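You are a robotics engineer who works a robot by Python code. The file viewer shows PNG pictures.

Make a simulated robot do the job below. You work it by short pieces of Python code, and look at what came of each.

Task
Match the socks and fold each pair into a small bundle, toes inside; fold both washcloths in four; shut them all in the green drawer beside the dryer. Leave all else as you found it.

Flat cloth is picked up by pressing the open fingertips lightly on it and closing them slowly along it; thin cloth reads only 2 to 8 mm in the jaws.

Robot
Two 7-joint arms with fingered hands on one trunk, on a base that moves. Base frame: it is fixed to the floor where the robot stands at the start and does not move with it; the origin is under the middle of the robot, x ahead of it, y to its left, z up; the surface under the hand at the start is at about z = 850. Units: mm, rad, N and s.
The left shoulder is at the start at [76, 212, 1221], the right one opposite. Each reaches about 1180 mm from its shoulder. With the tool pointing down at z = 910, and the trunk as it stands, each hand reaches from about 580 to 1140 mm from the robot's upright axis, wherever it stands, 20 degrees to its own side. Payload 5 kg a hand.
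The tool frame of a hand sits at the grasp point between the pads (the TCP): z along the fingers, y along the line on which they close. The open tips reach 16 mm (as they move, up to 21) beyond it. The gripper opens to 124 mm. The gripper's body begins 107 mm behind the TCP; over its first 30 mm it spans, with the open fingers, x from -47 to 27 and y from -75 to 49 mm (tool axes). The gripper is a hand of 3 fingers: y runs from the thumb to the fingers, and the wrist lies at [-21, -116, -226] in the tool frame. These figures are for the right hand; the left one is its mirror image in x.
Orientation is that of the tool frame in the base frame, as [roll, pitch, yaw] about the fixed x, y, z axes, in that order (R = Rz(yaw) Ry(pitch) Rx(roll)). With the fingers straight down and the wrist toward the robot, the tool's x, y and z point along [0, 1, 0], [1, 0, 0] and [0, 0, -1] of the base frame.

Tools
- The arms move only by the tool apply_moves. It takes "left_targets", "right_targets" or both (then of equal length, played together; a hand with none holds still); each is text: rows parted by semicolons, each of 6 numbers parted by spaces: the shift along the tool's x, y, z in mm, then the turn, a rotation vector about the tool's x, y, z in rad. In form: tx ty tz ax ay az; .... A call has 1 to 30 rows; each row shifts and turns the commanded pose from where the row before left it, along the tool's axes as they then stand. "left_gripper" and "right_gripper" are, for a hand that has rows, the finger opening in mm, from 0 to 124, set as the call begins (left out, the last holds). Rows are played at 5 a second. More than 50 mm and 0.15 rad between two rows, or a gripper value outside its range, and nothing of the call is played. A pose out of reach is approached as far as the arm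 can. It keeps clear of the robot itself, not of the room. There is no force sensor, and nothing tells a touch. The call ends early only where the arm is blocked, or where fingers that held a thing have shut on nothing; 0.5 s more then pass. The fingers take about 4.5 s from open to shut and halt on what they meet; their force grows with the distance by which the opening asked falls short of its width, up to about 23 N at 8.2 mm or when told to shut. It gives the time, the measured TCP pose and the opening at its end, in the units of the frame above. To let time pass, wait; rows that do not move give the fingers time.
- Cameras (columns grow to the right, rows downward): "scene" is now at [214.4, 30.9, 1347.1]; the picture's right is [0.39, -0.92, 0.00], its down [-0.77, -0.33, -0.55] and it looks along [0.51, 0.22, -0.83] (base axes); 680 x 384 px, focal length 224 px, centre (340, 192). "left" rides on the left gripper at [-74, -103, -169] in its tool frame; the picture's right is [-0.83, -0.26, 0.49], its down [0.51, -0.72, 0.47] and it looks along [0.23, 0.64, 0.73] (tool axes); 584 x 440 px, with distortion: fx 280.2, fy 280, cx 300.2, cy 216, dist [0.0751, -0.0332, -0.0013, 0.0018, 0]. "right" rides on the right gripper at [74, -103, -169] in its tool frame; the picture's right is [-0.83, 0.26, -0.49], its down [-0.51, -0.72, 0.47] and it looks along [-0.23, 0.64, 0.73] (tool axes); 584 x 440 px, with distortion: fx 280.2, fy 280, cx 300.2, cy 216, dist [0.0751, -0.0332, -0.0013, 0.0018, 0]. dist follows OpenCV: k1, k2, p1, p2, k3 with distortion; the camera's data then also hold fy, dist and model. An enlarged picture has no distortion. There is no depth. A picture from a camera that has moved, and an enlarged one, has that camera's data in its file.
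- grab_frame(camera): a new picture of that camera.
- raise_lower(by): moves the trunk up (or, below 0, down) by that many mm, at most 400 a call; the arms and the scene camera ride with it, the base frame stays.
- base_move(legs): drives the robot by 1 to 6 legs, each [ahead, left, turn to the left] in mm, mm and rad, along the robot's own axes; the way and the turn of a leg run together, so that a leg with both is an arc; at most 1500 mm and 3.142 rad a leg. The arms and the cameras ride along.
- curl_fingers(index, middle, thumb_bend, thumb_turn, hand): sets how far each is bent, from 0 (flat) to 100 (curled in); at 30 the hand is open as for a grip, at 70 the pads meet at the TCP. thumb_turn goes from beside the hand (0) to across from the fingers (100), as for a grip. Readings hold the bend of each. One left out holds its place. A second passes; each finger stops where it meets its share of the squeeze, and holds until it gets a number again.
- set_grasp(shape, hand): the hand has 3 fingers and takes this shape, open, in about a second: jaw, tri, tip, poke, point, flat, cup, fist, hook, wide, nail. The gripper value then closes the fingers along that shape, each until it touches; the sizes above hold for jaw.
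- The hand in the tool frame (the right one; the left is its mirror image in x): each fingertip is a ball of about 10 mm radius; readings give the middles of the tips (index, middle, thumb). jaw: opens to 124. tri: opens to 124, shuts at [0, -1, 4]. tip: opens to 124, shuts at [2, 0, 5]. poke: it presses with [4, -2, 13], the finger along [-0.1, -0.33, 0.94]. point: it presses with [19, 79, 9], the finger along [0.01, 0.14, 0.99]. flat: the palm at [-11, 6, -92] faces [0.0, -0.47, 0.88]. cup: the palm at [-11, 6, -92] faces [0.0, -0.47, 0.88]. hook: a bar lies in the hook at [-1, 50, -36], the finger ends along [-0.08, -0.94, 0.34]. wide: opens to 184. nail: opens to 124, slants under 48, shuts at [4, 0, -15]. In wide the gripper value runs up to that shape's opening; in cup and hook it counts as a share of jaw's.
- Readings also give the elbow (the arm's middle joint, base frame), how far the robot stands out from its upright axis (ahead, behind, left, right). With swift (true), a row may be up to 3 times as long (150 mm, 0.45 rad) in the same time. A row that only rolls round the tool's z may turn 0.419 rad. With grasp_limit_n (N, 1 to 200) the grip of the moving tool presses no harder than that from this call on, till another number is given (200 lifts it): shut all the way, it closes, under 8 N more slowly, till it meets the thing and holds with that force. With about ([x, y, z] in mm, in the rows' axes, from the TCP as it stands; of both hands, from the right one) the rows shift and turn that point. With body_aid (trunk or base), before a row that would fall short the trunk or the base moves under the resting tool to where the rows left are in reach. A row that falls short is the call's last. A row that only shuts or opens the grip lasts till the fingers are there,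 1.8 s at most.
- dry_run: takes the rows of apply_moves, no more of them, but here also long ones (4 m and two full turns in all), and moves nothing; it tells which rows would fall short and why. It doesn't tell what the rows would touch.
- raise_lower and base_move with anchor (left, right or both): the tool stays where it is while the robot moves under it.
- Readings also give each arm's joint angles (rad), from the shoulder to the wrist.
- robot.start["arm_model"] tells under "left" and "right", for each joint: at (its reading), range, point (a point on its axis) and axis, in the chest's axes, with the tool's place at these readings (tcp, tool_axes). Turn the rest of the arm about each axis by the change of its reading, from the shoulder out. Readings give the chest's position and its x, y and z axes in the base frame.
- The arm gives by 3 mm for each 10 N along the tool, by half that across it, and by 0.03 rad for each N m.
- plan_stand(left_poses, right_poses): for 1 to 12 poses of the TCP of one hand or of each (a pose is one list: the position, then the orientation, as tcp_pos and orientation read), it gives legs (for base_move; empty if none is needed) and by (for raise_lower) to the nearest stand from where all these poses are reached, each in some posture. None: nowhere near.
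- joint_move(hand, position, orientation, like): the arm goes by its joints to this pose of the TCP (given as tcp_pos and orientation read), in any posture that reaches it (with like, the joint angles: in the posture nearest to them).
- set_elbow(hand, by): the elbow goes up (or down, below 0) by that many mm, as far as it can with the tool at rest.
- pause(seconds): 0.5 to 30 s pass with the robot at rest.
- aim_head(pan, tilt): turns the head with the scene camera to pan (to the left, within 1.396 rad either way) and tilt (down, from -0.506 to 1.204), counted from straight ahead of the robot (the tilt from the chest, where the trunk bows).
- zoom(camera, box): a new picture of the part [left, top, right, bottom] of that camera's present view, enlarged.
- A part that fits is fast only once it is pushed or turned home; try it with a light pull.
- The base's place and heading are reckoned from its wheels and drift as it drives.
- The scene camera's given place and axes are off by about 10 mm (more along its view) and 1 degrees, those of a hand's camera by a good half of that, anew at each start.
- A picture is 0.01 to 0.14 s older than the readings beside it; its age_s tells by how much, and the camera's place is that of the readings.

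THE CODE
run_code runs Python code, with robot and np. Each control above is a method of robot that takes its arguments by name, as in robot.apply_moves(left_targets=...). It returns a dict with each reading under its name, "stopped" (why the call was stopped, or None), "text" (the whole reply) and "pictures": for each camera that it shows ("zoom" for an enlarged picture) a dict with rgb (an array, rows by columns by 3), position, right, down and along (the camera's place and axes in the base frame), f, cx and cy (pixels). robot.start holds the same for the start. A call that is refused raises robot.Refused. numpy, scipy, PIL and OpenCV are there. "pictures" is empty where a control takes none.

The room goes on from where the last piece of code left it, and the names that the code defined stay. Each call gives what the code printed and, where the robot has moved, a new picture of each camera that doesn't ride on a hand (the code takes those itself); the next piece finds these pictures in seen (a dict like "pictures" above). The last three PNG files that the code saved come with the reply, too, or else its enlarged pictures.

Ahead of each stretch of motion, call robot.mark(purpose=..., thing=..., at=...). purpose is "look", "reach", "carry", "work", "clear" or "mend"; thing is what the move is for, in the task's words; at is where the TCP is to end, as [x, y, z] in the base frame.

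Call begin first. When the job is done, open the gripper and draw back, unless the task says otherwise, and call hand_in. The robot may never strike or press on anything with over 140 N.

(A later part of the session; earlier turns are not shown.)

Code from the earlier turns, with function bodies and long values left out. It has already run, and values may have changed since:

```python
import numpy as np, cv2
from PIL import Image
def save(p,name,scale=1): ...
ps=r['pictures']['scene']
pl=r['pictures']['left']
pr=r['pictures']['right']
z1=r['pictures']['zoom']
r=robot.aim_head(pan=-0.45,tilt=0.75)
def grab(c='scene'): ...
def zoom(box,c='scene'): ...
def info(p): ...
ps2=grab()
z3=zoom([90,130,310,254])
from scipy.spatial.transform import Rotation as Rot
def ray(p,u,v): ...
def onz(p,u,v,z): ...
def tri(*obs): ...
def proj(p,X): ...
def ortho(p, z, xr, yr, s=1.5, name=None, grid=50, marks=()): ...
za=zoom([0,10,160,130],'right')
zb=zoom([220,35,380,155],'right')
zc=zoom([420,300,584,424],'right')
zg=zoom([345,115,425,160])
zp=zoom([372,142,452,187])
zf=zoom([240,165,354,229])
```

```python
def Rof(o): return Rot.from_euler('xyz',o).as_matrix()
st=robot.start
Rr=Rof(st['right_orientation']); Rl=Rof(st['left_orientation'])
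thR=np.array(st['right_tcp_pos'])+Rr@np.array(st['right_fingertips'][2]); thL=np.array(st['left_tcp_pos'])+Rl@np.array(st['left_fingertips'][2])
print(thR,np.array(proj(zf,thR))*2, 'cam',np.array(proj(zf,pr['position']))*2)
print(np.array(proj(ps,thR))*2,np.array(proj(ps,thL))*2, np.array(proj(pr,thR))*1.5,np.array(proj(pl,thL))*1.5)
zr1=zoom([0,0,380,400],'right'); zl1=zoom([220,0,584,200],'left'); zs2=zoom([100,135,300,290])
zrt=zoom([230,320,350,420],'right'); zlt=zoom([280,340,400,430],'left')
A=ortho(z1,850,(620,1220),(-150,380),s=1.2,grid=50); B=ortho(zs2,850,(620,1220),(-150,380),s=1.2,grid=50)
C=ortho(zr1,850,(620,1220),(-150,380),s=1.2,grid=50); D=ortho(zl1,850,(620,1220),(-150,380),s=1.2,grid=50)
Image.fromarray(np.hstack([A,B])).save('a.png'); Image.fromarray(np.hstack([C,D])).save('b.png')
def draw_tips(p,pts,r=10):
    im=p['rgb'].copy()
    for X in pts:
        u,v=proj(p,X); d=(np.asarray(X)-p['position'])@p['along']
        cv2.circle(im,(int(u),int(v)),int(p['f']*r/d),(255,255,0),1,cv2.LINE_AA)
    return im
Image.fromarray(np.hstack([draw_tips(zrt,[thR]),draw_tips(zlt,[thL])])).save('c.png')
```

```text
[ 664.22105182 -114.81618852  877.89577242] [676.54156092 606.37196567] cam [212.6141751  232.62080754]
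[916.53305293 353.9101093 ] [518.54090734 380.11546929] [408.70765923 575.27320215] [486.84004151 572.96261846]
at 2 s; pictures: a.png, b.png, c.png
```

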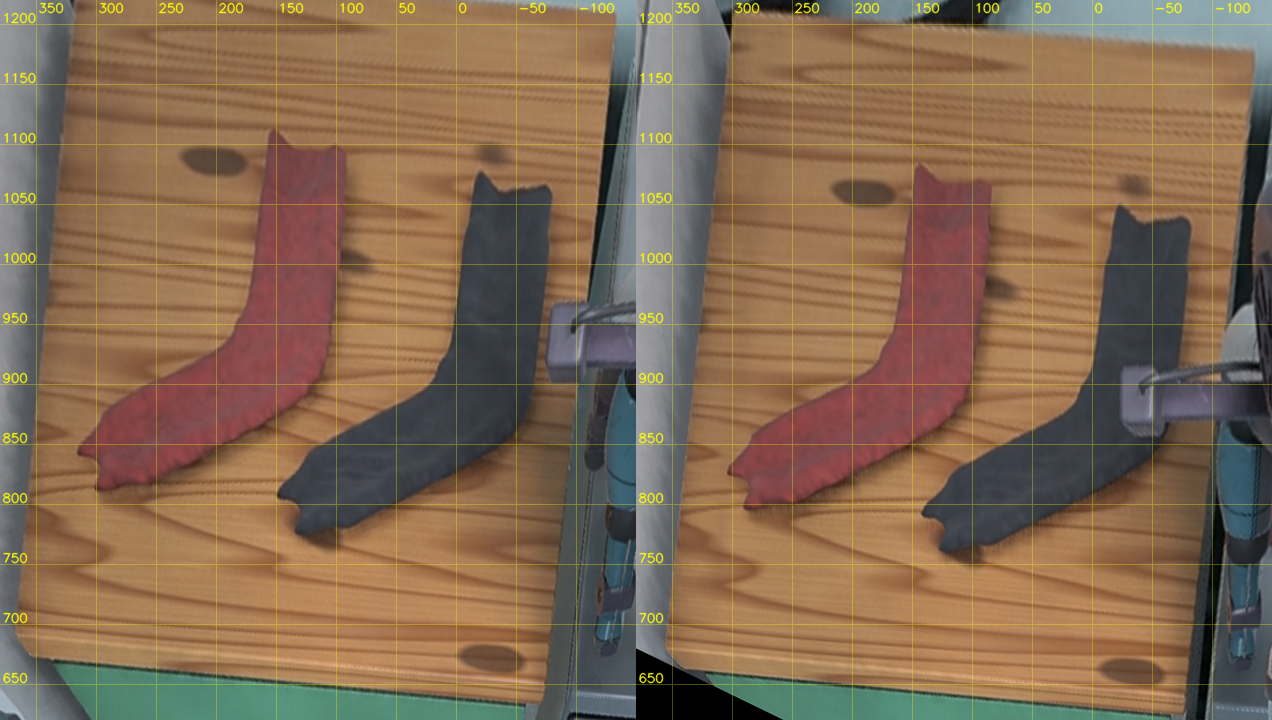

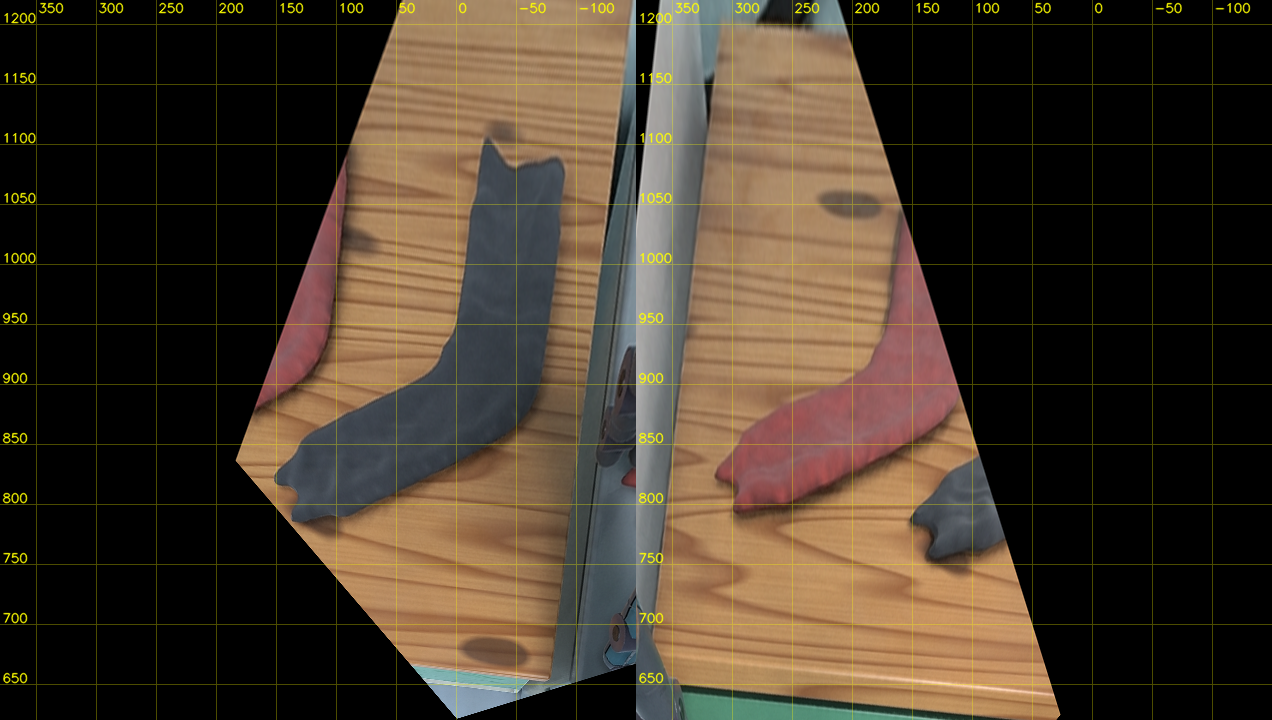

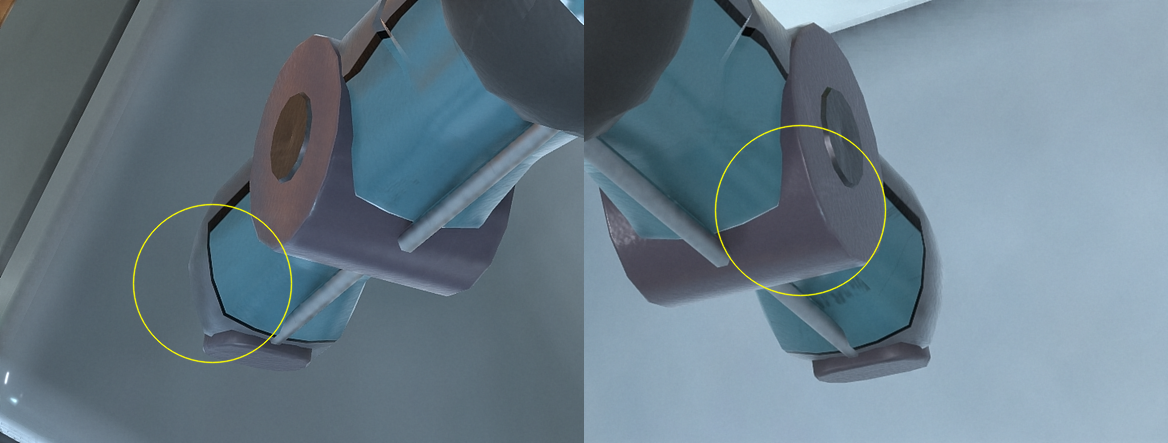

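```python
from scipy.optimize import least_squares
CAL={'scene':np.zeros(6),'left':np.zeros(6),'right':np.zeros(6)}
def corr(p,c):
    q=dict(p); M=np.stack([p['right'],p['down'],p['along']],1)
    M2=M@Rot.from_rotvec(c[3:]).as_matrix()
    q['position']=p['position']+M@c[:3]; q['right'],q['down'],q['along']=M2.T
    return q
def o2px(p,col,row,off=0):
    return tuple(float(a) for a in proj(p,[1220-row/1.2,380-(col-off)/1.2,850]))
S,L,R_='scene','left','right'
# (kind, obs)
F=[]
F.append(('cab',[(S,z1,*o2px(z1,214,161)),(S,zs2,*o2px(zs2,863,193,636)),(L,zl1,*o2px(zl1,849,204,636))]))
F.append(('cab',[(S,z1,*o2px(z1,491,154)),(S,zs2,*o2px(zs2,1132,185,636)),(R_,zr1,*o2px(zr1,501,131))]))
F.append(('cab',[(S,z1,*o2px(z1,491,658)),(S,zs2,*o2px(zs2,1131,671,636)),(R_,zr1,*o2px(zr1,495,652))]))
F.append(('cab',[(S,z1,538,79),(S,z3,1093/2,67/2),(R_,zb,832/1.5,190/1.5)]))
F.append(('cab',[(S,z1,267,12),(S,z3,403/2,191/2),(L,zl1,*o2px(zl1,721,25,636))]))
F.append(('free',[(S,z3,690/2,563/2),(R_,za,110/1.5,148/1.5),(S,z1,282,193),(L,zl1,*o2px(zl1,910,519,636))]))
F.append(('free',[(S,z3,727/2,598/2),(R_,za,8/1.5,295/1.5),(S,z1,286,210),(L,zl1,*o2px(zl1,929,558,636))]))
F.append(('free',[(S,z3,302/2,631/2),(S,z1,175,146),(L,zl1,*o2px(zl1,715,476,636))]))
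F.append(('free',[(S,z3,328/2,667/2),(S,z1,176,161),(L,zl1,*o2px(zl1,734,511,636))]))
F.append(('free',[(S,z3,959/2,197/2),(S,z1,448,110),(R_,zb,460/1.5,96/1.5)]))
F.append(('dry',[(S,z1,553,80),(S,z3,1123/2,52/2),(R_,pr,574/1.5,114/1.5)]))
KN=[(S,zf,708/2,635/2,thR,2.5),(S,ps,918/2,352/2,thR,4),(S,ps,523/2,382/2,thL,4),(R_,zrt,280,280,thR,1.5),(L,zlt,852-584,285,thL,1.5)]
def run_ba(F,KN,verbose=True,zprior=((850,15),(850,4))):
    X0=[]
    for k,obs in F:
        X=np.mean([onz(corr(p,CAL[c]),u,v,850) for c,p,u,v in obs],0) if k!='far' else tri(*[(corr(p,CAL[c]),u,v) for c,p,u,v in obs])[0]
        X0+=list(X)
    x0=np.r_[CAL[S],CAL[L],CAL[R_],850,850,X0]
    def res(x):
        C={S:x[:6],L:x[6:12],R_:x[12:18]}; zc,zd=x[18:20]; P=x[20:].reshape(-1,3); r=[]
        r+=list(C[S]/[8,8,12,.015,.015,.015])+list(C[L]/[5,5,7,.01,.01,.01])+list(C[R_]/[5,5,7,.01,.01,.01])
        r+=[(zc-zprior[0][0])/zprior[0][1],(zd-zprior[1][0])/zprior[1][1]]
        cache={}
        def cq(c,p):
            if id(p) not in cache: cache[id(p)]=corr(p,C[c])
            return cache[id(p)]
        for (k,obs),X in zip(F,P):
            if k=='cab': r.append((X[2]-zc)/0.2)
            if k=='dry': r.append((X[2]-zd)/1)
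            for c,p,u,v in obs:
                q=cq(c,p); a,b=proj(q,X); d=np.linalg.norm(X-q['position'])
                r+=[(a-u)/p['f']*d/1.2,(b-v)/p['f']*d/1.2]
        for c,p,u,v,X,s in KN:
            q=cq(c,p); a,b=proj(q,X); d=np.linalg.norm(X-q['position'])
            r+=[(a-u)/p['f']*d/s,(b-v)/p['f']*d/s]
        return np.array(r,float)
    sol=least_squares(res,x0,x_scale=np.r_[[5,5,5,.01,.01,.01]*3,np.full(len(x0)-18,5.)],loss='soft_l1',f_scale=2)
    x=sol.x
    if verbose:
        np.set_printoptions(suppress=True,precision=3,linewidth=160)
        print('scene',x[:6],'\nleft',x[6:12],'\nright',x[12:18],'\nzc,zd',x[18:20],'rms',np.sqrt(np.mean(sol.fun**2)))
        cov=np.linalg.inv(sol.jac.T@sol.jac); print('sd',np.sqrt(np.diag(cov))[:20])
    return x,sol
x,sol=run_ba(F,KN); print(x[20:].reshape(-1,3).round(1)); print(sol.fun.round(1))
CAL={S:x[:6],L:x[6:12],R_:x[12:18]}; zc=x[18]
A=ortho(corr(z1,CAL[S]),zc,(620,1220),(-150,380),s=1.2); B=ortho(corr(zs2,CAL[S]),zc,(620,1220),(-150,380),s=1.2)
C=ortho(corr(zr1,CAL[R_]),zc,(620,1220),(-150,380),s=1.2); D=ortho(corr(zl1,CAL[L]),zc,(620,1220),(-150,380),s=1.2)
Image.fromarray(np.hstack([A,B])).save('a.png'); Image.fromarray(np.hstack([C,D])).save('b.png')
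```

```text
scene [ 1.663 -1.857 -4.897  0.002 -0.009  0.016] 
left [-5.605 -8.409 -0.218  0.001 -0.007 -0.003] 
right [-6.761  1.711  1.385 -0.001 -0.01  -0.001] 
zc,zd [848.843 846.024] rms 0.5859245705118018
sd [1.589 2.148 1.545 0.003 0.002 0.002 1.585 2.591 2.663 0.005 0.005 0.005 1.461 2.206 2.539 0.006 0.005 0.006 2.932 3.488]
[[1092.8  203.   848.8]
 [1091.   -29.8  848.9]
 [ 672.1  -26.9  848.8]
 [1204.5 -134.7  848.8]
 [1257.2  317.5  848.8]
 [ 807.6  151.1  852. ]
 [ 775.   135.7  853.6]
 [ 847.4  319.2  851.6]
 [ 814.1  303.1  854. ]
 [1045.8  -18.1  866. ]
 [1217.  -159.1  845.8]]
[ 0.2 -0.2 -0.4  0.1 -0.6  1.1 -1.1 -1.7 -0.   0.1 -0.7 -0.3 -1.4  0.3  0.2 -0.1 -1.  -0.1 -0.1 -1.   0.  -1.  -0.2 -0.  -0.8  1.1  0.2  0.  -0.8 -0.7  0.7
  0.   0.   0.4 -0.1 -0.2 -0.7  0.3 -0.3 -0.1  0.5  0.  -0.5  0.4 -0.2 -1.1  0.2  0.5 -0.   1.2  0.3 -0.5  0.3 -0.3  0.   0.4  0.3  0.2 -0.9 -0.1 -0.1  0.7
  0.5 -0.3 -0.4 -0.1  0.7  0.   1.1 -1.2 -0.8 -0.1  0.   0.1 -0.1  0.1  0.   0.2  0.2  0.2  0.5 -1.  -0.2  0.   0.5  0.1 -0.4  0.1  0.1 -0.2  1.7  0.2 -0.7
  1.2 -0.4 -0.8 -0.4 -1.   0.   0.1  0.1  1.  -0.2 -0.5  0.4 -0.1]
at 2 s; pictures: a.png, b.png
```

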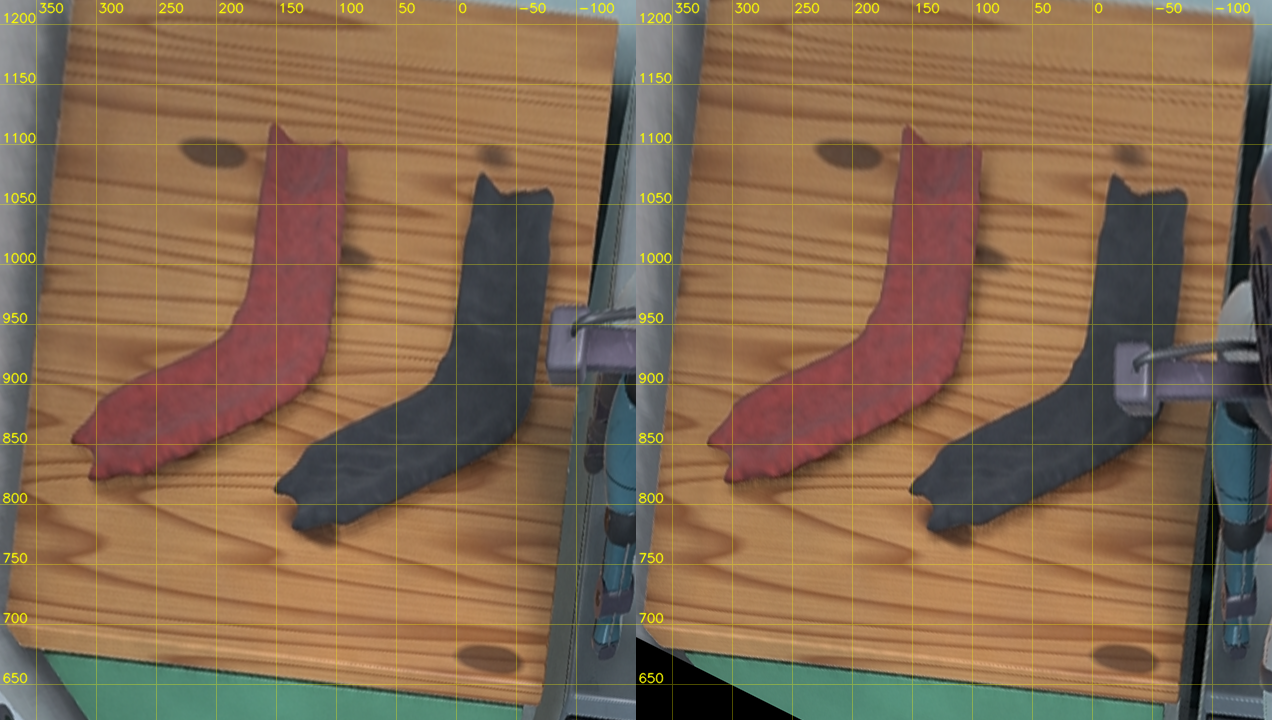

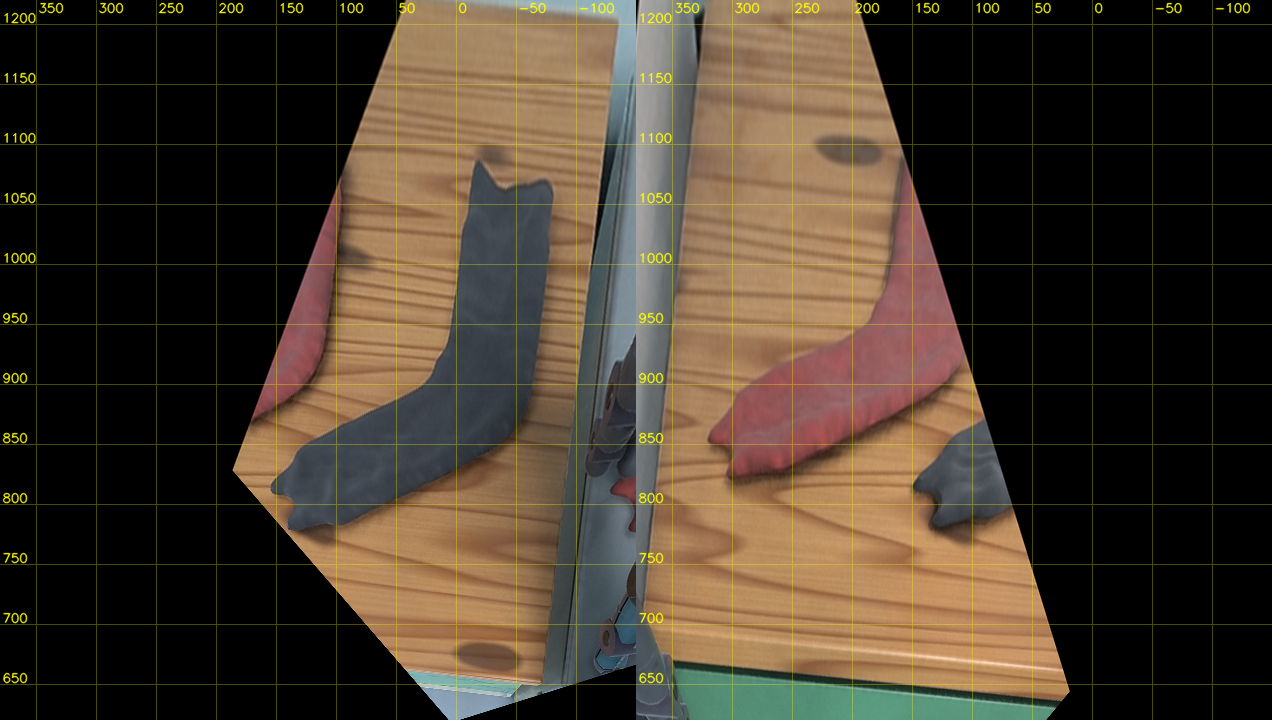

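```python
from scipy.spatial.transform import Slerp
from scipy.interpolate import PchipInterpolator
R0=np.array([[0,1,0],[1,0,0],[0,0,-1.]]).T
def Rz(d): return Rot.from_euler('z',d,degrees=True).as_matrix()
def ori(yaw=0,tilt=0,roll=0):
    # yaw: heading of tool y (deg); tilt>0: fingers lean toward +tool y; roll>0: fingers lean toward +tool x
    return Rz(yaw)@R0@Rot.from_euler('x',-tilt,degrees=True).as_matrix()@Rot.from_euler('y',roll,degrees=True).as_matrix()
last=robot.pause.__self__.start if False else None
last=dict(r) if 'left_tcp_pos' in r else dict(robot.start)
CMD={h:(np.array(last[h+'_tcp_pos'],float),Rof(last[h+'_orientation'])) for h in ('left','right')}
def sync(h=None):
    for k in ([h] if h else ['left','right']):
        CMD[k]=(np.array(last[k+'_tcp_pos'],float),Rof(last[k+'_orientation']))
def dense(h,wps,n=400):
    P=[CMD[h][0]]+[np.array(w[0],float) for w in wps]; Rs=[CMD[h][1]]
    for w in wps: Rs.append(Rs[-1] if len(w)<2 or w[1] is None else w[1])
    return np.array(P),Rs
def rows_from(h,poses):
    p,R=CMD[h]; out=[]
    for q,Q in poses:
        t=R.T@(q-p); a=Rot.from_matrix(R.T@Q).as_rotvec(); out.append(np.r_[t,a]); p,R=q,Q
    return out
def fmt(rows): return '; '.join(' '.join(f'{v:.2f}' for v in r_[:3])+' '+' '.join(f'{v:.5f}' for v in r_[3:]) for r_ in rows)
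def plan(paths,v=40,w=0.12,ease=True,nmin=1):
    D={h:dense(h,wps) for h,wps in paths.items()}
    m=len(next(iter(D.values()))[0])
    seg=np.zeros(m-1)
    for P,Rs in D.values():
        assert len(P)==m
        for i in range(m-1):
            seg[i]=max(seg[i],np.linalg.norm(P[i+1]-P[i])/v,Rot.from_matrix(Rs[i].T@Rs[i+1]).magnitude()/w,1e-3)
    T=np.r_[0,np.cumsum(seg)]
    n=max(nmin,int(np.ceil(T[-1]*(1.12 if ease else 1)-1e-6)))
    while True:
        wts=np.ones(n)
        if ease and n>=4: wts[0]=wts[-1]=0.5
        if ease and n>=8: wts[0]=wts[-1]=0.4; wts[1]=wts[-2]=0.8
        ts=np.clip(np.cumsum(wts)/wts.sum()*T[-1],0,T[-1]); out={}; ok=True
        for h,(P,Rs) in D.items():
            pos=PchipInterpolator(T,P)(ts) if m>2 else P[0]+np.outer(ts/T[-1],P[1]-P[0])
            rs=Slerp(T,Rot.from_matrix(np.array(Rs)))(ts).as_matrix()
            out[h]=list(zip(pos,rs))
            for r_ in rows_from(h,out[h]):
                if np.linalg.norm(r_[:3])>49 or np.linalg.norm(r_[3:])>0.148: ok=False
        if ok: return out
        n+=1
def show(r,full=False):
    s=f"t={r['time_s']} stopped={r['stopped']}"
    for h in ('left','right'):
        e=np.array(r[h+'_tcp_pos'])-CMD[h][0]; ea=Rot.from_matrix(CMD[h][1].T@Rof(r[h+'_orientation'])).as_rotvec()
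        s+=f"\n {h[0]}: {r[h+'_tcp_pos']} err {e.round(1).tolist()} {ea.round(3).tolist()} open {r[h+'_opening']} tips {r[h+'_fingertips']} elb {r[h+'_elbow']}"
        if full: s+=f" q {r[h+'_joint angles']}"
    if full: s+=f"\n base {r['robot x, y, heading']} chest {r['chest position']} {r['chest axes'][0]} head {r['head pan, tilt']}"
    print(s)
    known=('time_s','left_','right_','trunk','robot x','stands','chest','head')
    for l in r['text'].split('\n'):
        if not l.startswith(known): print('  !',l)
def play(poses,grip={},quiet=False,**kw):
    global last
    n=len(next(iter(poses.values()))); i=0
    while i<n:
        k=min(30,n-i) if n-i<=30 else min(30,(n-i+1)//2 if n-i<=60 else 30)
        args=dict(kw)
        for h,ps_ in poses.items():
            args[h+'_targets']=fmt(rows_from(h,ps_[i:i+k]))
            if h in grip and i==0: args[h+'_gripper']=grip[h]
        r=robot.apply_moves(**args); last=r
        for h,ps_ in poses.items(): CMD[h]=(np.array(ps_[i+k-1][0]),np.array(ps_[i+k-1][1]))
        i+=k
        if r['stopped']: break
    if not quiet or r['stopped']: show(r)
    return r
def move(left=None,right=None,lg=None,rg=None,v=40,w=0.12,ease=True,nmin=1,quiet=False,**kw):
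    paths={h:x for h,x in (('left',left),('right',right)) if x}
    grip={h:x for h,x in (('left',lg),('right',rg)) if x is not None}
    return play(plan(paths,v,w,ease,nmin),grip,quiet,**kw)
def dry(left=None,right=None):
    args={}
    for h,wps in (('left',left),('right',right)):
        if wps:
            P,Rs=dense(h,wps); args[h+'_targets']=fmt(rows_from(h,list(zip(P[1:],Rs[1:]))))
    r=robot.dry_run(**args); print(r['text']); return r
def cgrab(c='scene'): return corr(grab(c),CAL[c])
def czoom(box,c='scene'): return corr(zoom(box,c),CAL[c])
def zoom_at(X,half,c='scene'):
    # enlarged picture round world point(s) X
    p=cgrab(c); X=np.atleast_2d(np.array(X,float)); u,v=proj(p,X); d=np.mean((X-p['position'])@p['along']); hp=half*p['f']/d
    H,W=p['rgb'].shape[:2]
    box=[max(0,int(u.min()-hp)),max(0,int(v.min()-hp)),min(W,int(u.max()+hp)),min(H,int(v.max()+hp))]
    return czoom(box,c)
print(CMD)
dry(left=[([700,50,960],ori(-40)),([800,-170,870],ori(-63)),([800,-170,1020],None),([845,285,1020],None),([845,285,870],None)],
    right=[([900,-280,960],ori(-5)),([1030,-330,870],None),([1030,-330,1020],None),([1060,128,1020],None),([1060,128,870],None)])
dry(left=[([700,50,960],ori(-40)),([780,-320,870],ori(-63)),([780,-320,1020],None),([805,110,1020],None),([805,110,870],None)],
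    right=[([900,-280,960],ori(-5)),([990,-470,870],None),([990,-470,1020],None),([1020,-40,1020],None),([1020,-40,870],None)])
ortho(corr(ps2,CAL[S]),850,(550,1350),(-800,500),s=1.0,name='o.png');
```

```text
{'left': (array([494. , 339.1, 883.6]), array([[ 0.001,  1.   , -0.005],
       [ 1.   , -0.001, -0.004],
       [-0.004, -0.005, -1.   ]])), 'right': (array([ 736.1, -116.1,  880.6]), array([[ 0.007,  1.   ,  0.006],
       [ 1.   , -0.007, -0.002],
       [-0.002,  0.006, -1.   ]]))}
right hand would fall short: row 4, 5 (row 4: the arm is stretched; short by 11.0 mm and 0.0 rad; the last pose is in reach with the trunk moved by -50.0 mm; with body_aid the robot looks for a place from which the rows are in reach)
left fingertips at the last pose, as now bent (base frame): [[870.0, 218.0, 866.0], [892.0, 230.0, 865.0], [812.0, 350.0, 868.0]]
right fingertips at the last pose, as now bent (base frame): [[1132.0, 131.0, 866.0], [1130.0, 106.0, 865.0], [988.0, 134.0, 868.0]]
every row is in reach
left fingertips at the last pose, as now bent (base frame): [[830.0, 43.0, 866.0], [852.0, 55.0, 865.0], [773.0, 175.0, 868.0]]
right fingertips at the last pose, as now bent (base frame): [[1091.0, -37.0, 866.0], [1090.0, -62.0, 865.0], [948.0, -34.0, 868.0]]
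at 2 s; pictures: scene, o.png
```

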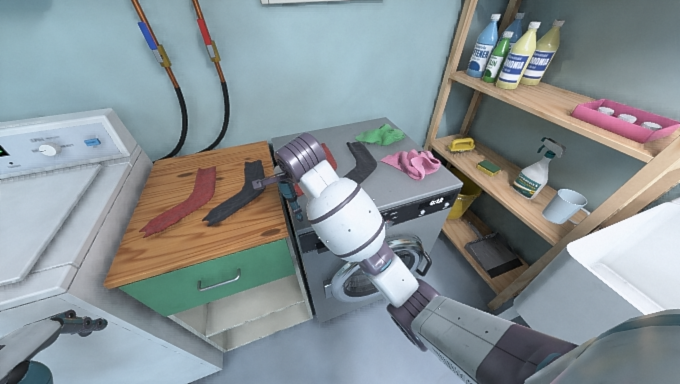

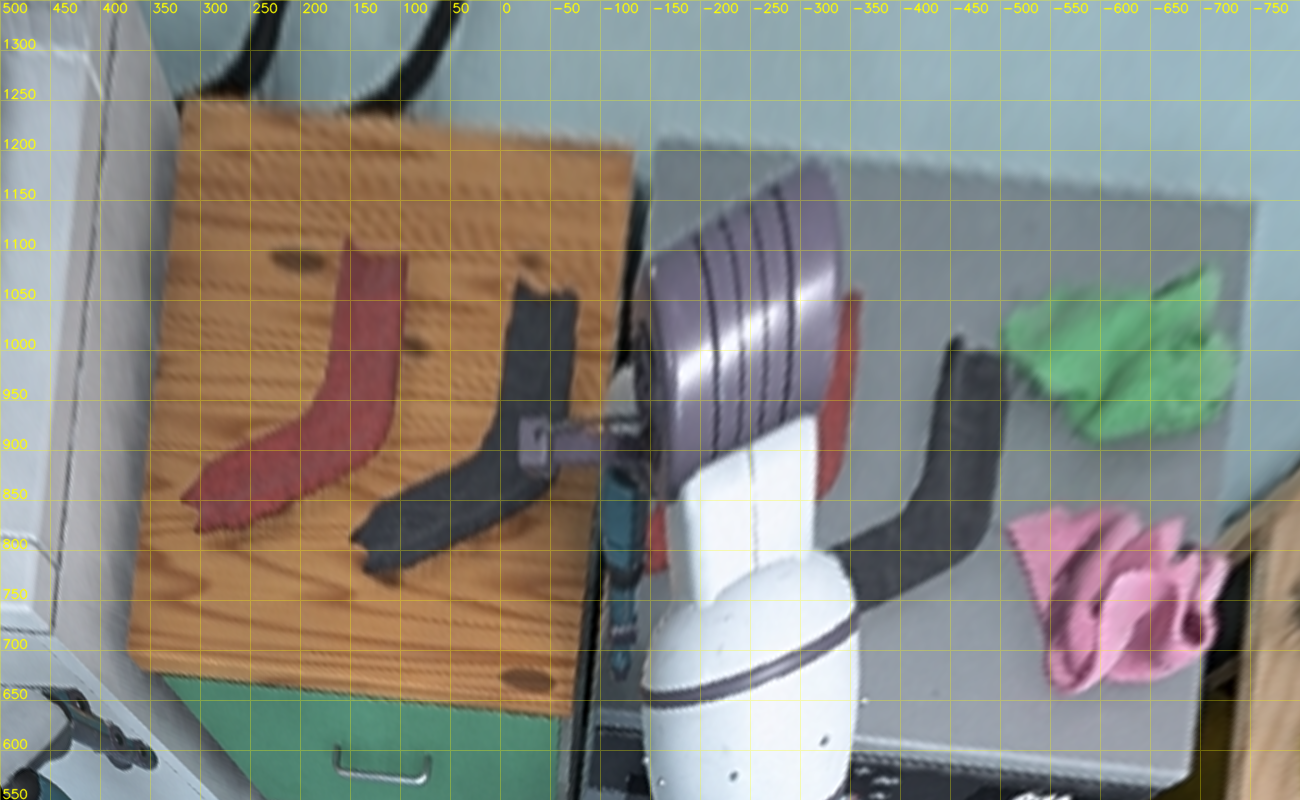

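```python
robot.mark(purpose='reach',thing='red sock on the dryer',at=[1020,-330,870])
move(left=[([520,300,930],ori(-12)),([640,40,960],ori(-50))],right=[([750,-135,935],ori(-1)),([905,-335,950],ori(-5))],lg=46,rg=46)
last=robot.base_move(legs=[[90,0,0]]); sync(); show(last,True)
p=cgrab(); pl=cgrab('left'); pr=cgrab('right')
zs=zoom_at([[1060,-330,850],[780,-120,850],[850,-330,850]],60)
save(zs,'a.png',1.5)
Image.fromarray(np.hstack([pl['rgb'],pr['rgb']])).save('b.png')
Image.fromarray(np.hstack([ortho(q,850,(700,1150),(-420,-60),s=1.3) for q in (zs,pl,pr)])).save('c.png')
```

```text
t=4.3 stopped=None
 l: [639.9, 40.8, 959.9] err [-0.1, 0.8, -0.1] [-0.0, 0.0, -0.004] open 45.2 tips [[-8.6, 31.8, 4.3], [15.0, 32.6, 5.4], [0.7, -34.3, 4.3]] elb [370.8, 400.9, 893.9]
 r: [904.5, -334.2, 950.2] err [-0.5, 0.8, 0.2] [-0.001, -0.002, -0.003] open 45.2 tips [[7.9, 32.1, 4.5], [-15.0, 31.9, 4.4], [-0.5, -33.4, 4.1]] elb [421.1, -374.0, 929.1]
  ! left joints allow a turn about the tool's z of: [3.491, -0.873]
  ! right joints allow a turn about the tool's z of: [2.443, -1.92]
t=6.1 stopped=None
 l: [728.4, 40.1, 960.6] err [0.0, 0.0, 0.0] [0.0, 0.0, 0.0] open 45.2 tips [[-8.6, 31.8, 4.3], [15.0, 32.6, 5.4], [0.7, -34.3, 4.3]] elb [460.9, 401.0, 893.9] q [1.166, 0.443, -0.504, 2.122, 0.906, -1.696, 0.079]
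 r: [992.9, -335.3, 951.3] err [0.0, 0.0, 0.0] [0.0, 0.0, 0.0] open 45.2 tips [[7.9, 32.1, 4.5], [-15.0, 31.9, 4.4], [-0.5, -33.4, 4.1]] elb [510.0, -375.2, 928.8] q [1.29, 0.356, -0.131, 1.487, 0.318, -1.599, 0.157]
 base [94.6, -4.0, -0.002] chest [146.1, -0.0, 1230.2] [0.8783, -0.0004, -0.4782] head [-0.452, 0.75]
at 6 s; pictures: scene, a.png, b.png, c.png
```

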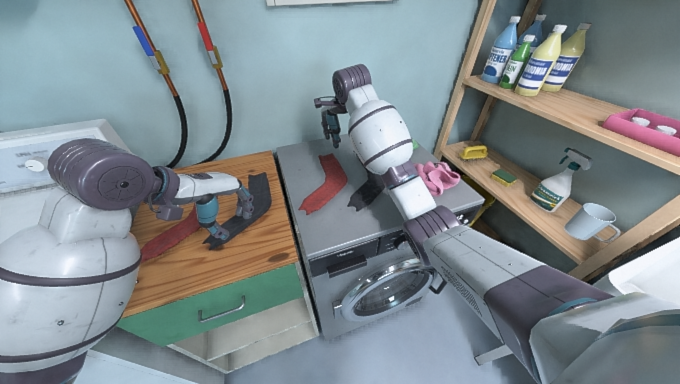

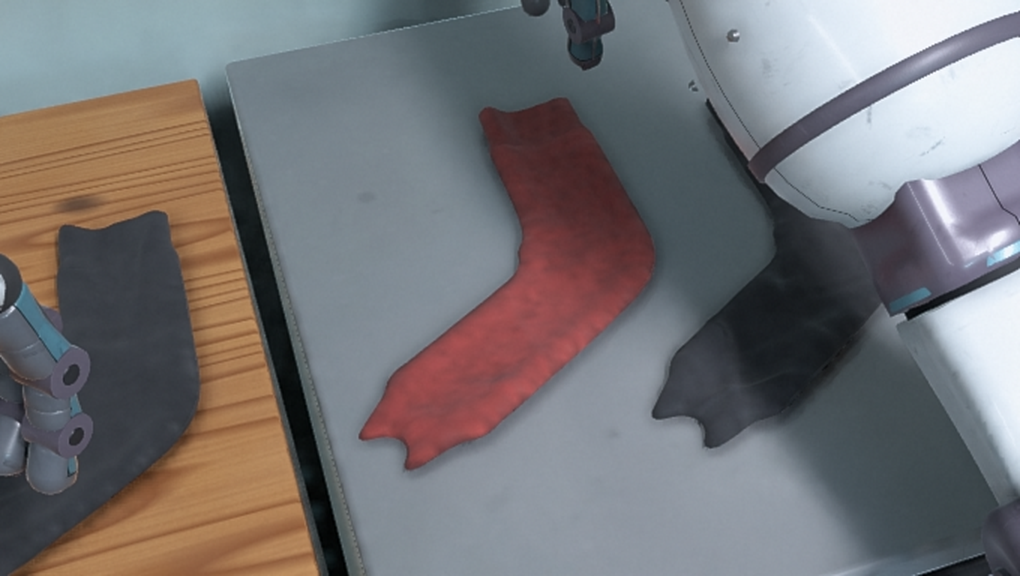

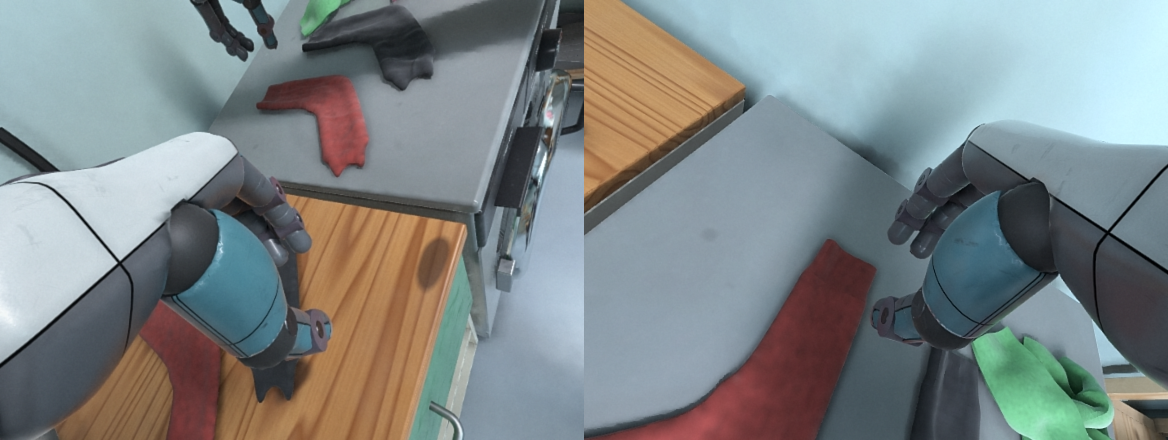

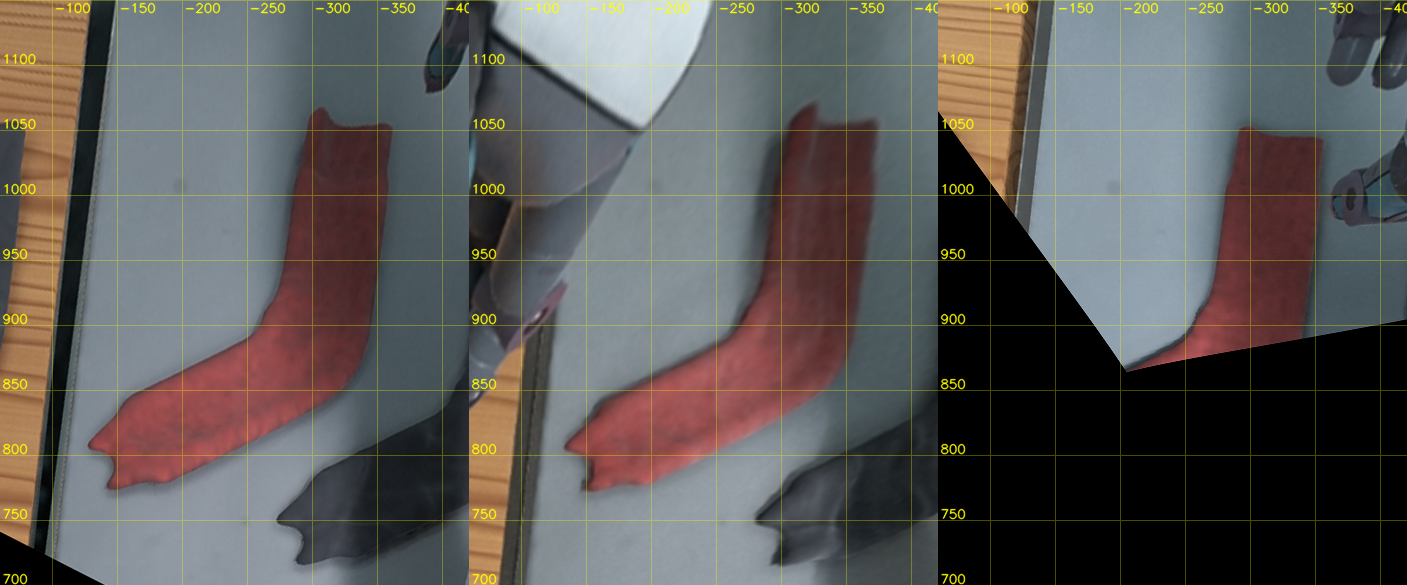

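```python
def u2(d): return np.array([np.cos(np.radians(d)),np.sin(np.radians(d)),0])
gL=np.array([790,-146,0])+38*u2(-63); gR=np.array([1043,-322,0])-37*u2(-5)
Z=lambda p,z: np.array([p[0],p[1],z],float)
print(gL,gR)
robot.mark(purpose='reach',thing='red sock on the dryer',at=Z(gL,868).tolist())
move(left=[(Z(gL+[-8,25,0],915),ori(-62)),(Z(gL,878),ori(-63))],right=[(Z(gR,915),ori(-3)),(Z(gR,878),ori(-3))])
pl=cgrab('left'); pr=cgrab('right')
Image.fromarray(np.hstack([pl['rgb'],pr['rgb']])).save('b.png')
zs=zoom_at([[1060,-330,850],[780,-120,850],[850,-330,1050]],90); save(zs,'a.png',1.5)
```

```text
[ 807.252 -179.858    0.   ] [1006.141 -318.775    0.   ]
t=8.6 stopped=None
 l: [808.2, -180.2, 877.2] err [0.9, -0.3, -0.8] [0.001, -0.002, -0.002] open 45.2 tips [[-8.6, 31.8, 4.3], [15.0, 32.6, 5.4], [0.7, -34.3, 4.3]] elb [541.1, 265.9, 927.0]
 r: [1007.0, -319.1, 876.1] err [0.9, -0.3, -1.9] [0.002, -0.002, 0.0] open 45.2 tips [[7.9, 32.1, 4.5], [-15.0, 31.9, 4.4], [-0.5, -33.4, 4.1]] elb [494.9, -361.9, 906.0]
  ! left joints allow a turn about the tool's z of: [1.92, -1.222]
  ! right joints allow a turn about the tool's z of: [0.524, -1.745]
at 9 s; pictures: scene, b.png, a.png
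```

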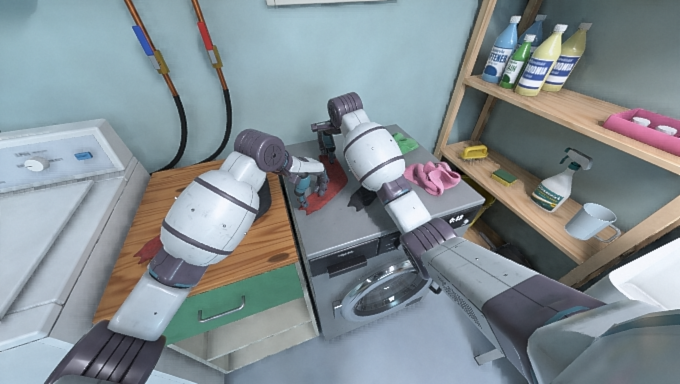

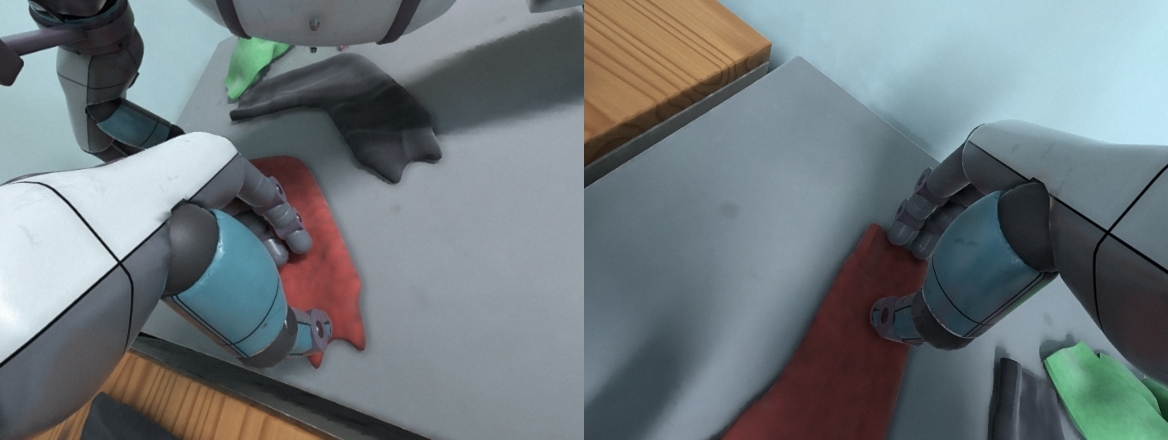

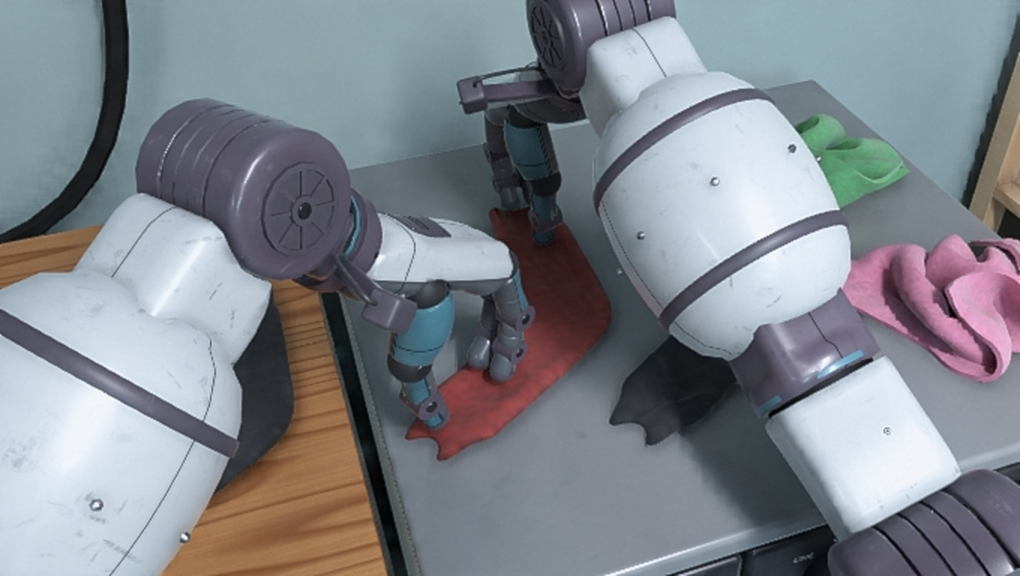

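```python
for z in (869,865.5):
    move(left=[(Z(gL,z),None)],right=[(Z(gR,z),None)],v=6)
```

```text
t=9.5 stopped=None
 l: [807.7, -179.8, 868.4] err [0.4, 0.1, -0.6] [-0.002, -0.002, -0.002] open 45.2 tips [[-8.6, 31.8, 4.3], [15.0, 32.6, 5.4], [0.7, -34.3, 4.3]] elb [538.2, 266.1, 923.0]
 r: [1006.4, -319.9, 870.1] err [0.3, -1.1, 1.1] [-0.002, -0.003, 0.0] open 45.5 tips [[7.9, 32.1, 4.5], [-15.0, 32.2, 4.0], [-0.5, -33.4, 4.1]] elb [492.2, -361.8, 902.9]
  ! left joints allow a turn about the tool's z of: [1.92, -1.222]
  ! right joints allow a turn about the tool's z of: [0.524, -1.745]
t=10.8 stopped=None
 l: [808.2, -179.7, 865.7] err [0.9, 0.2, 0.2] [-0.004, -0.001, -0.002] open 46.0 tips [[-8.2, 32.4, 5.6], [15.0, 32.6, 5.4], [0.7, -34.3, 4.3]] elb [536.9, 267.0, 921.8]
 r: [1006.2, -319.8, 870.0] err [0.1, -1.0, 4.5] [-0.004, -0.005, 0.0] open 45.5 tips [[7.9, 32.1, 4.5], [-15.1, 31.5, 4.8], [-0.1, -34.2, 3.1]] elb [492.2, -361.8, 902.9]
  ! left joints allow a turn about the tool's z of: [1.92, -1.222]
  ! right joints allow a turn about the tool's z of: [0.524, -1.745]
at 11 s; pictures: scene
```

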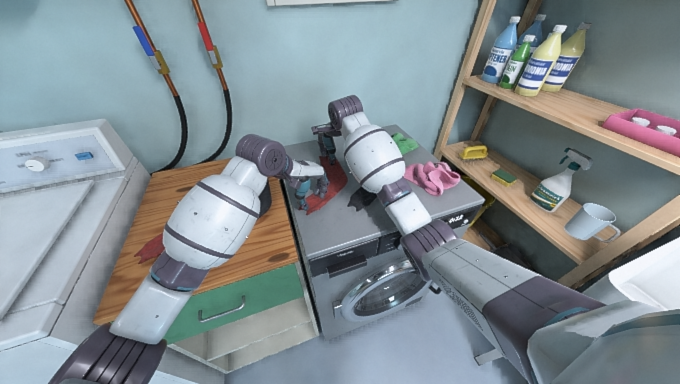

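```python
def lin(h,p1,n,R1=None):
    p0,R0_=CMD[h]; R1=R0_ if R1 is None else R1
    sl=Slerp([0,1],Rot.from_matrix(np.array([R0_,R1])))
    return [(p0+(np.array(p1)-p0)*(i+1)/n, sl((i+1)/n).as_matrix()) for i in range(n)]
def seq(h,pts):
    # pts: list of (pos,n[,R]); straight pieces
    keep=CMD[h]; out=[]
    for q in pts:
        o=lin(h,q[0],q[1],q[2] if len(q)>2 else None); out+=o; CMD[h]=o[-1]
    CMD[h]=keep; return out
def both(name='b.png',s=1):
    global pl,pr
    pl=cgrab('left'); pr=cgrab('right'); im=Image.fromarray(np.hstack([pl['rgb'],pr['rgb']]))
    if s!=1: im=im.resize((int(im.width*s),int(im.height*s)),Image.LANCZOS)
    im.save(name)
gL2=gL+10*u2(-63); gR2=gR-10*u2(-5)
play({'left':seq('left',[(Z(gL,863.3),1),(Z(gL2,863.3),7),(Z(gL2,863.3),2)]),'right':seq('right',[(Z(gR,867.8),1),(Z(gR2,867.8),7),(Z(gR2,867.8),2)])},{'left':0,'right':0})
both()
zs=zoom_at([[1060,-330,850],[780,-120,850],[850,-330,900]],50); save(zs,'a.png',1.5)
```

```text
t=13.4 stopped=None
 l: [813.0, -187.8, 865.7] err [1.2, 1.0, 2.4] [-0.002, 0.0, -0.003] open 0.0 tips [[-9.9, 6.7, 5.6], [15.1, 1.8, 3.9], [-0.1, -13.2, 4.8]] elb [539.7, 259.1, 925.1]
 r: [996.5, -317.3, 870.0] err [0.3, 0.6, 2.2] [0.002, -0.004, -0.001] open 0.0 tips [[6.3, 4.9, 4.8], [-15.1, 4.4, 3.6], [-1.4, -13.5, 3.9]] elb [485.8, -362.9, 897.0]
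  ! left joints allow a turn about the tool's z of: [1.745, -1.222]
  ! right joints allow a turn about the tool's z of: [0.524, -1.92]
at 14 s; pictures: scene, b.png, a.png
```

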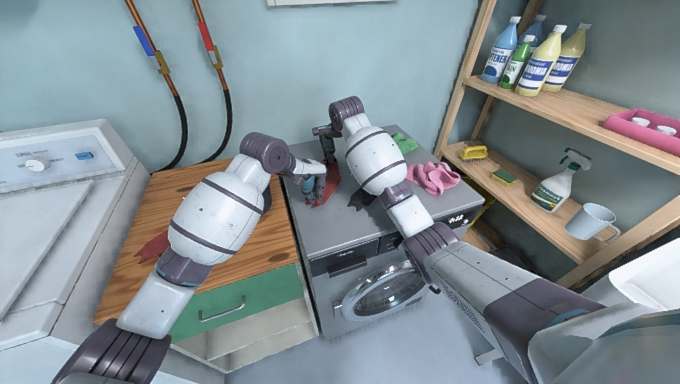

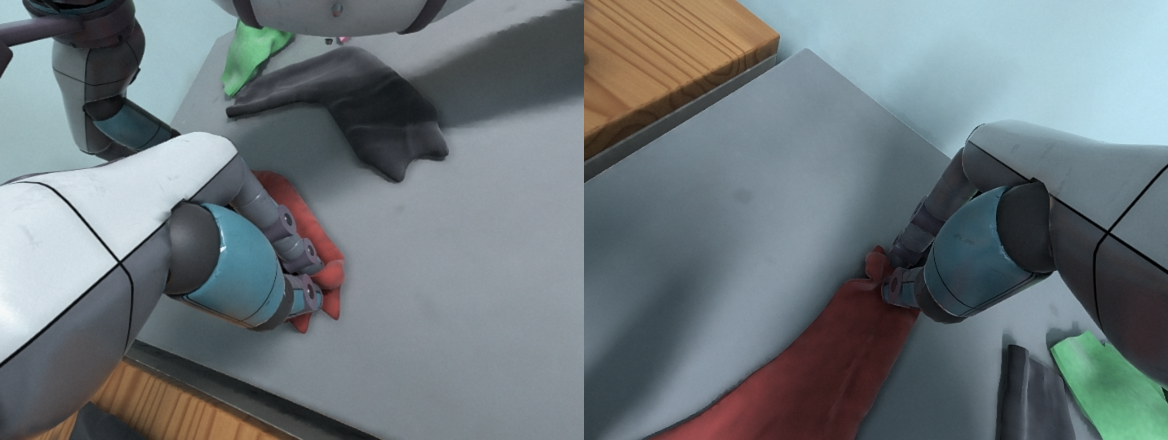

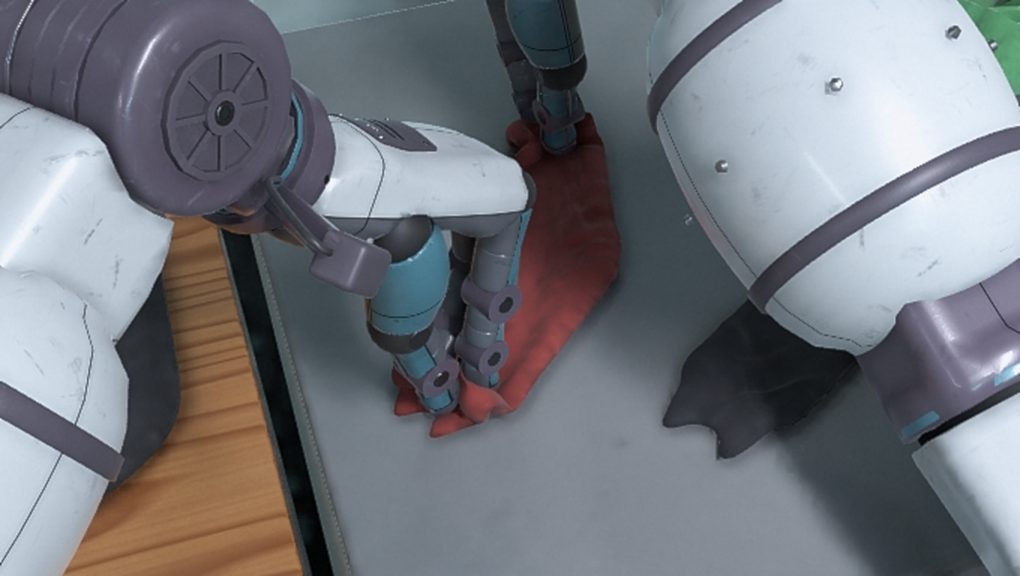

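```python
T=np.array([46,446.5,0])
robot.mark(purpose='carry',thing='red sock onto its mate',at=Z(gL2+T,872).tolist())
move(left=[(Z(gL2,900),None),(Z(gL2+[0,10,0],1000),None)],right=[(Z(gR2,904),None),(Z(gR2+[0,10,0],1004),None)],v=25)
both()
zs=zoom_at([[1060,-330,1000],[780,-120,850],[850,-330,850]],70); save(zs,'a.png',1.5)
```

```text
t=16.3 stopped=None
 l: [812.5, -178.9, 999.5] err [0.7, -0.1, -0.5] [-0.001, -0.002, -0.002] open 0.0 tips [[-11.3, 4.0, 4.4], [16.0, 1.7, 3.8], [-0.1, -13.2, 4.8]] elb [581.2, 249.0, 983.9]
 r: [997.3, -307.0, 1003.0] err [1.1, 0.9, -1.0] [0.002, -0.002, 0.002] open 0.0 tips [[10.2, 5.1, 6.7], [-14.9, 3.2, 4.4], [0.1, -12.5, 3.5]] elb [535.1, -362.9, 954.9]
  ! left joints allow a turn about the tool's z of: [1.745, -1.222]
  ! right joints allow a turn about the tool's z of: [0.349, -2.094]
at 16 s; pictures: scene, b.png, a.png
```

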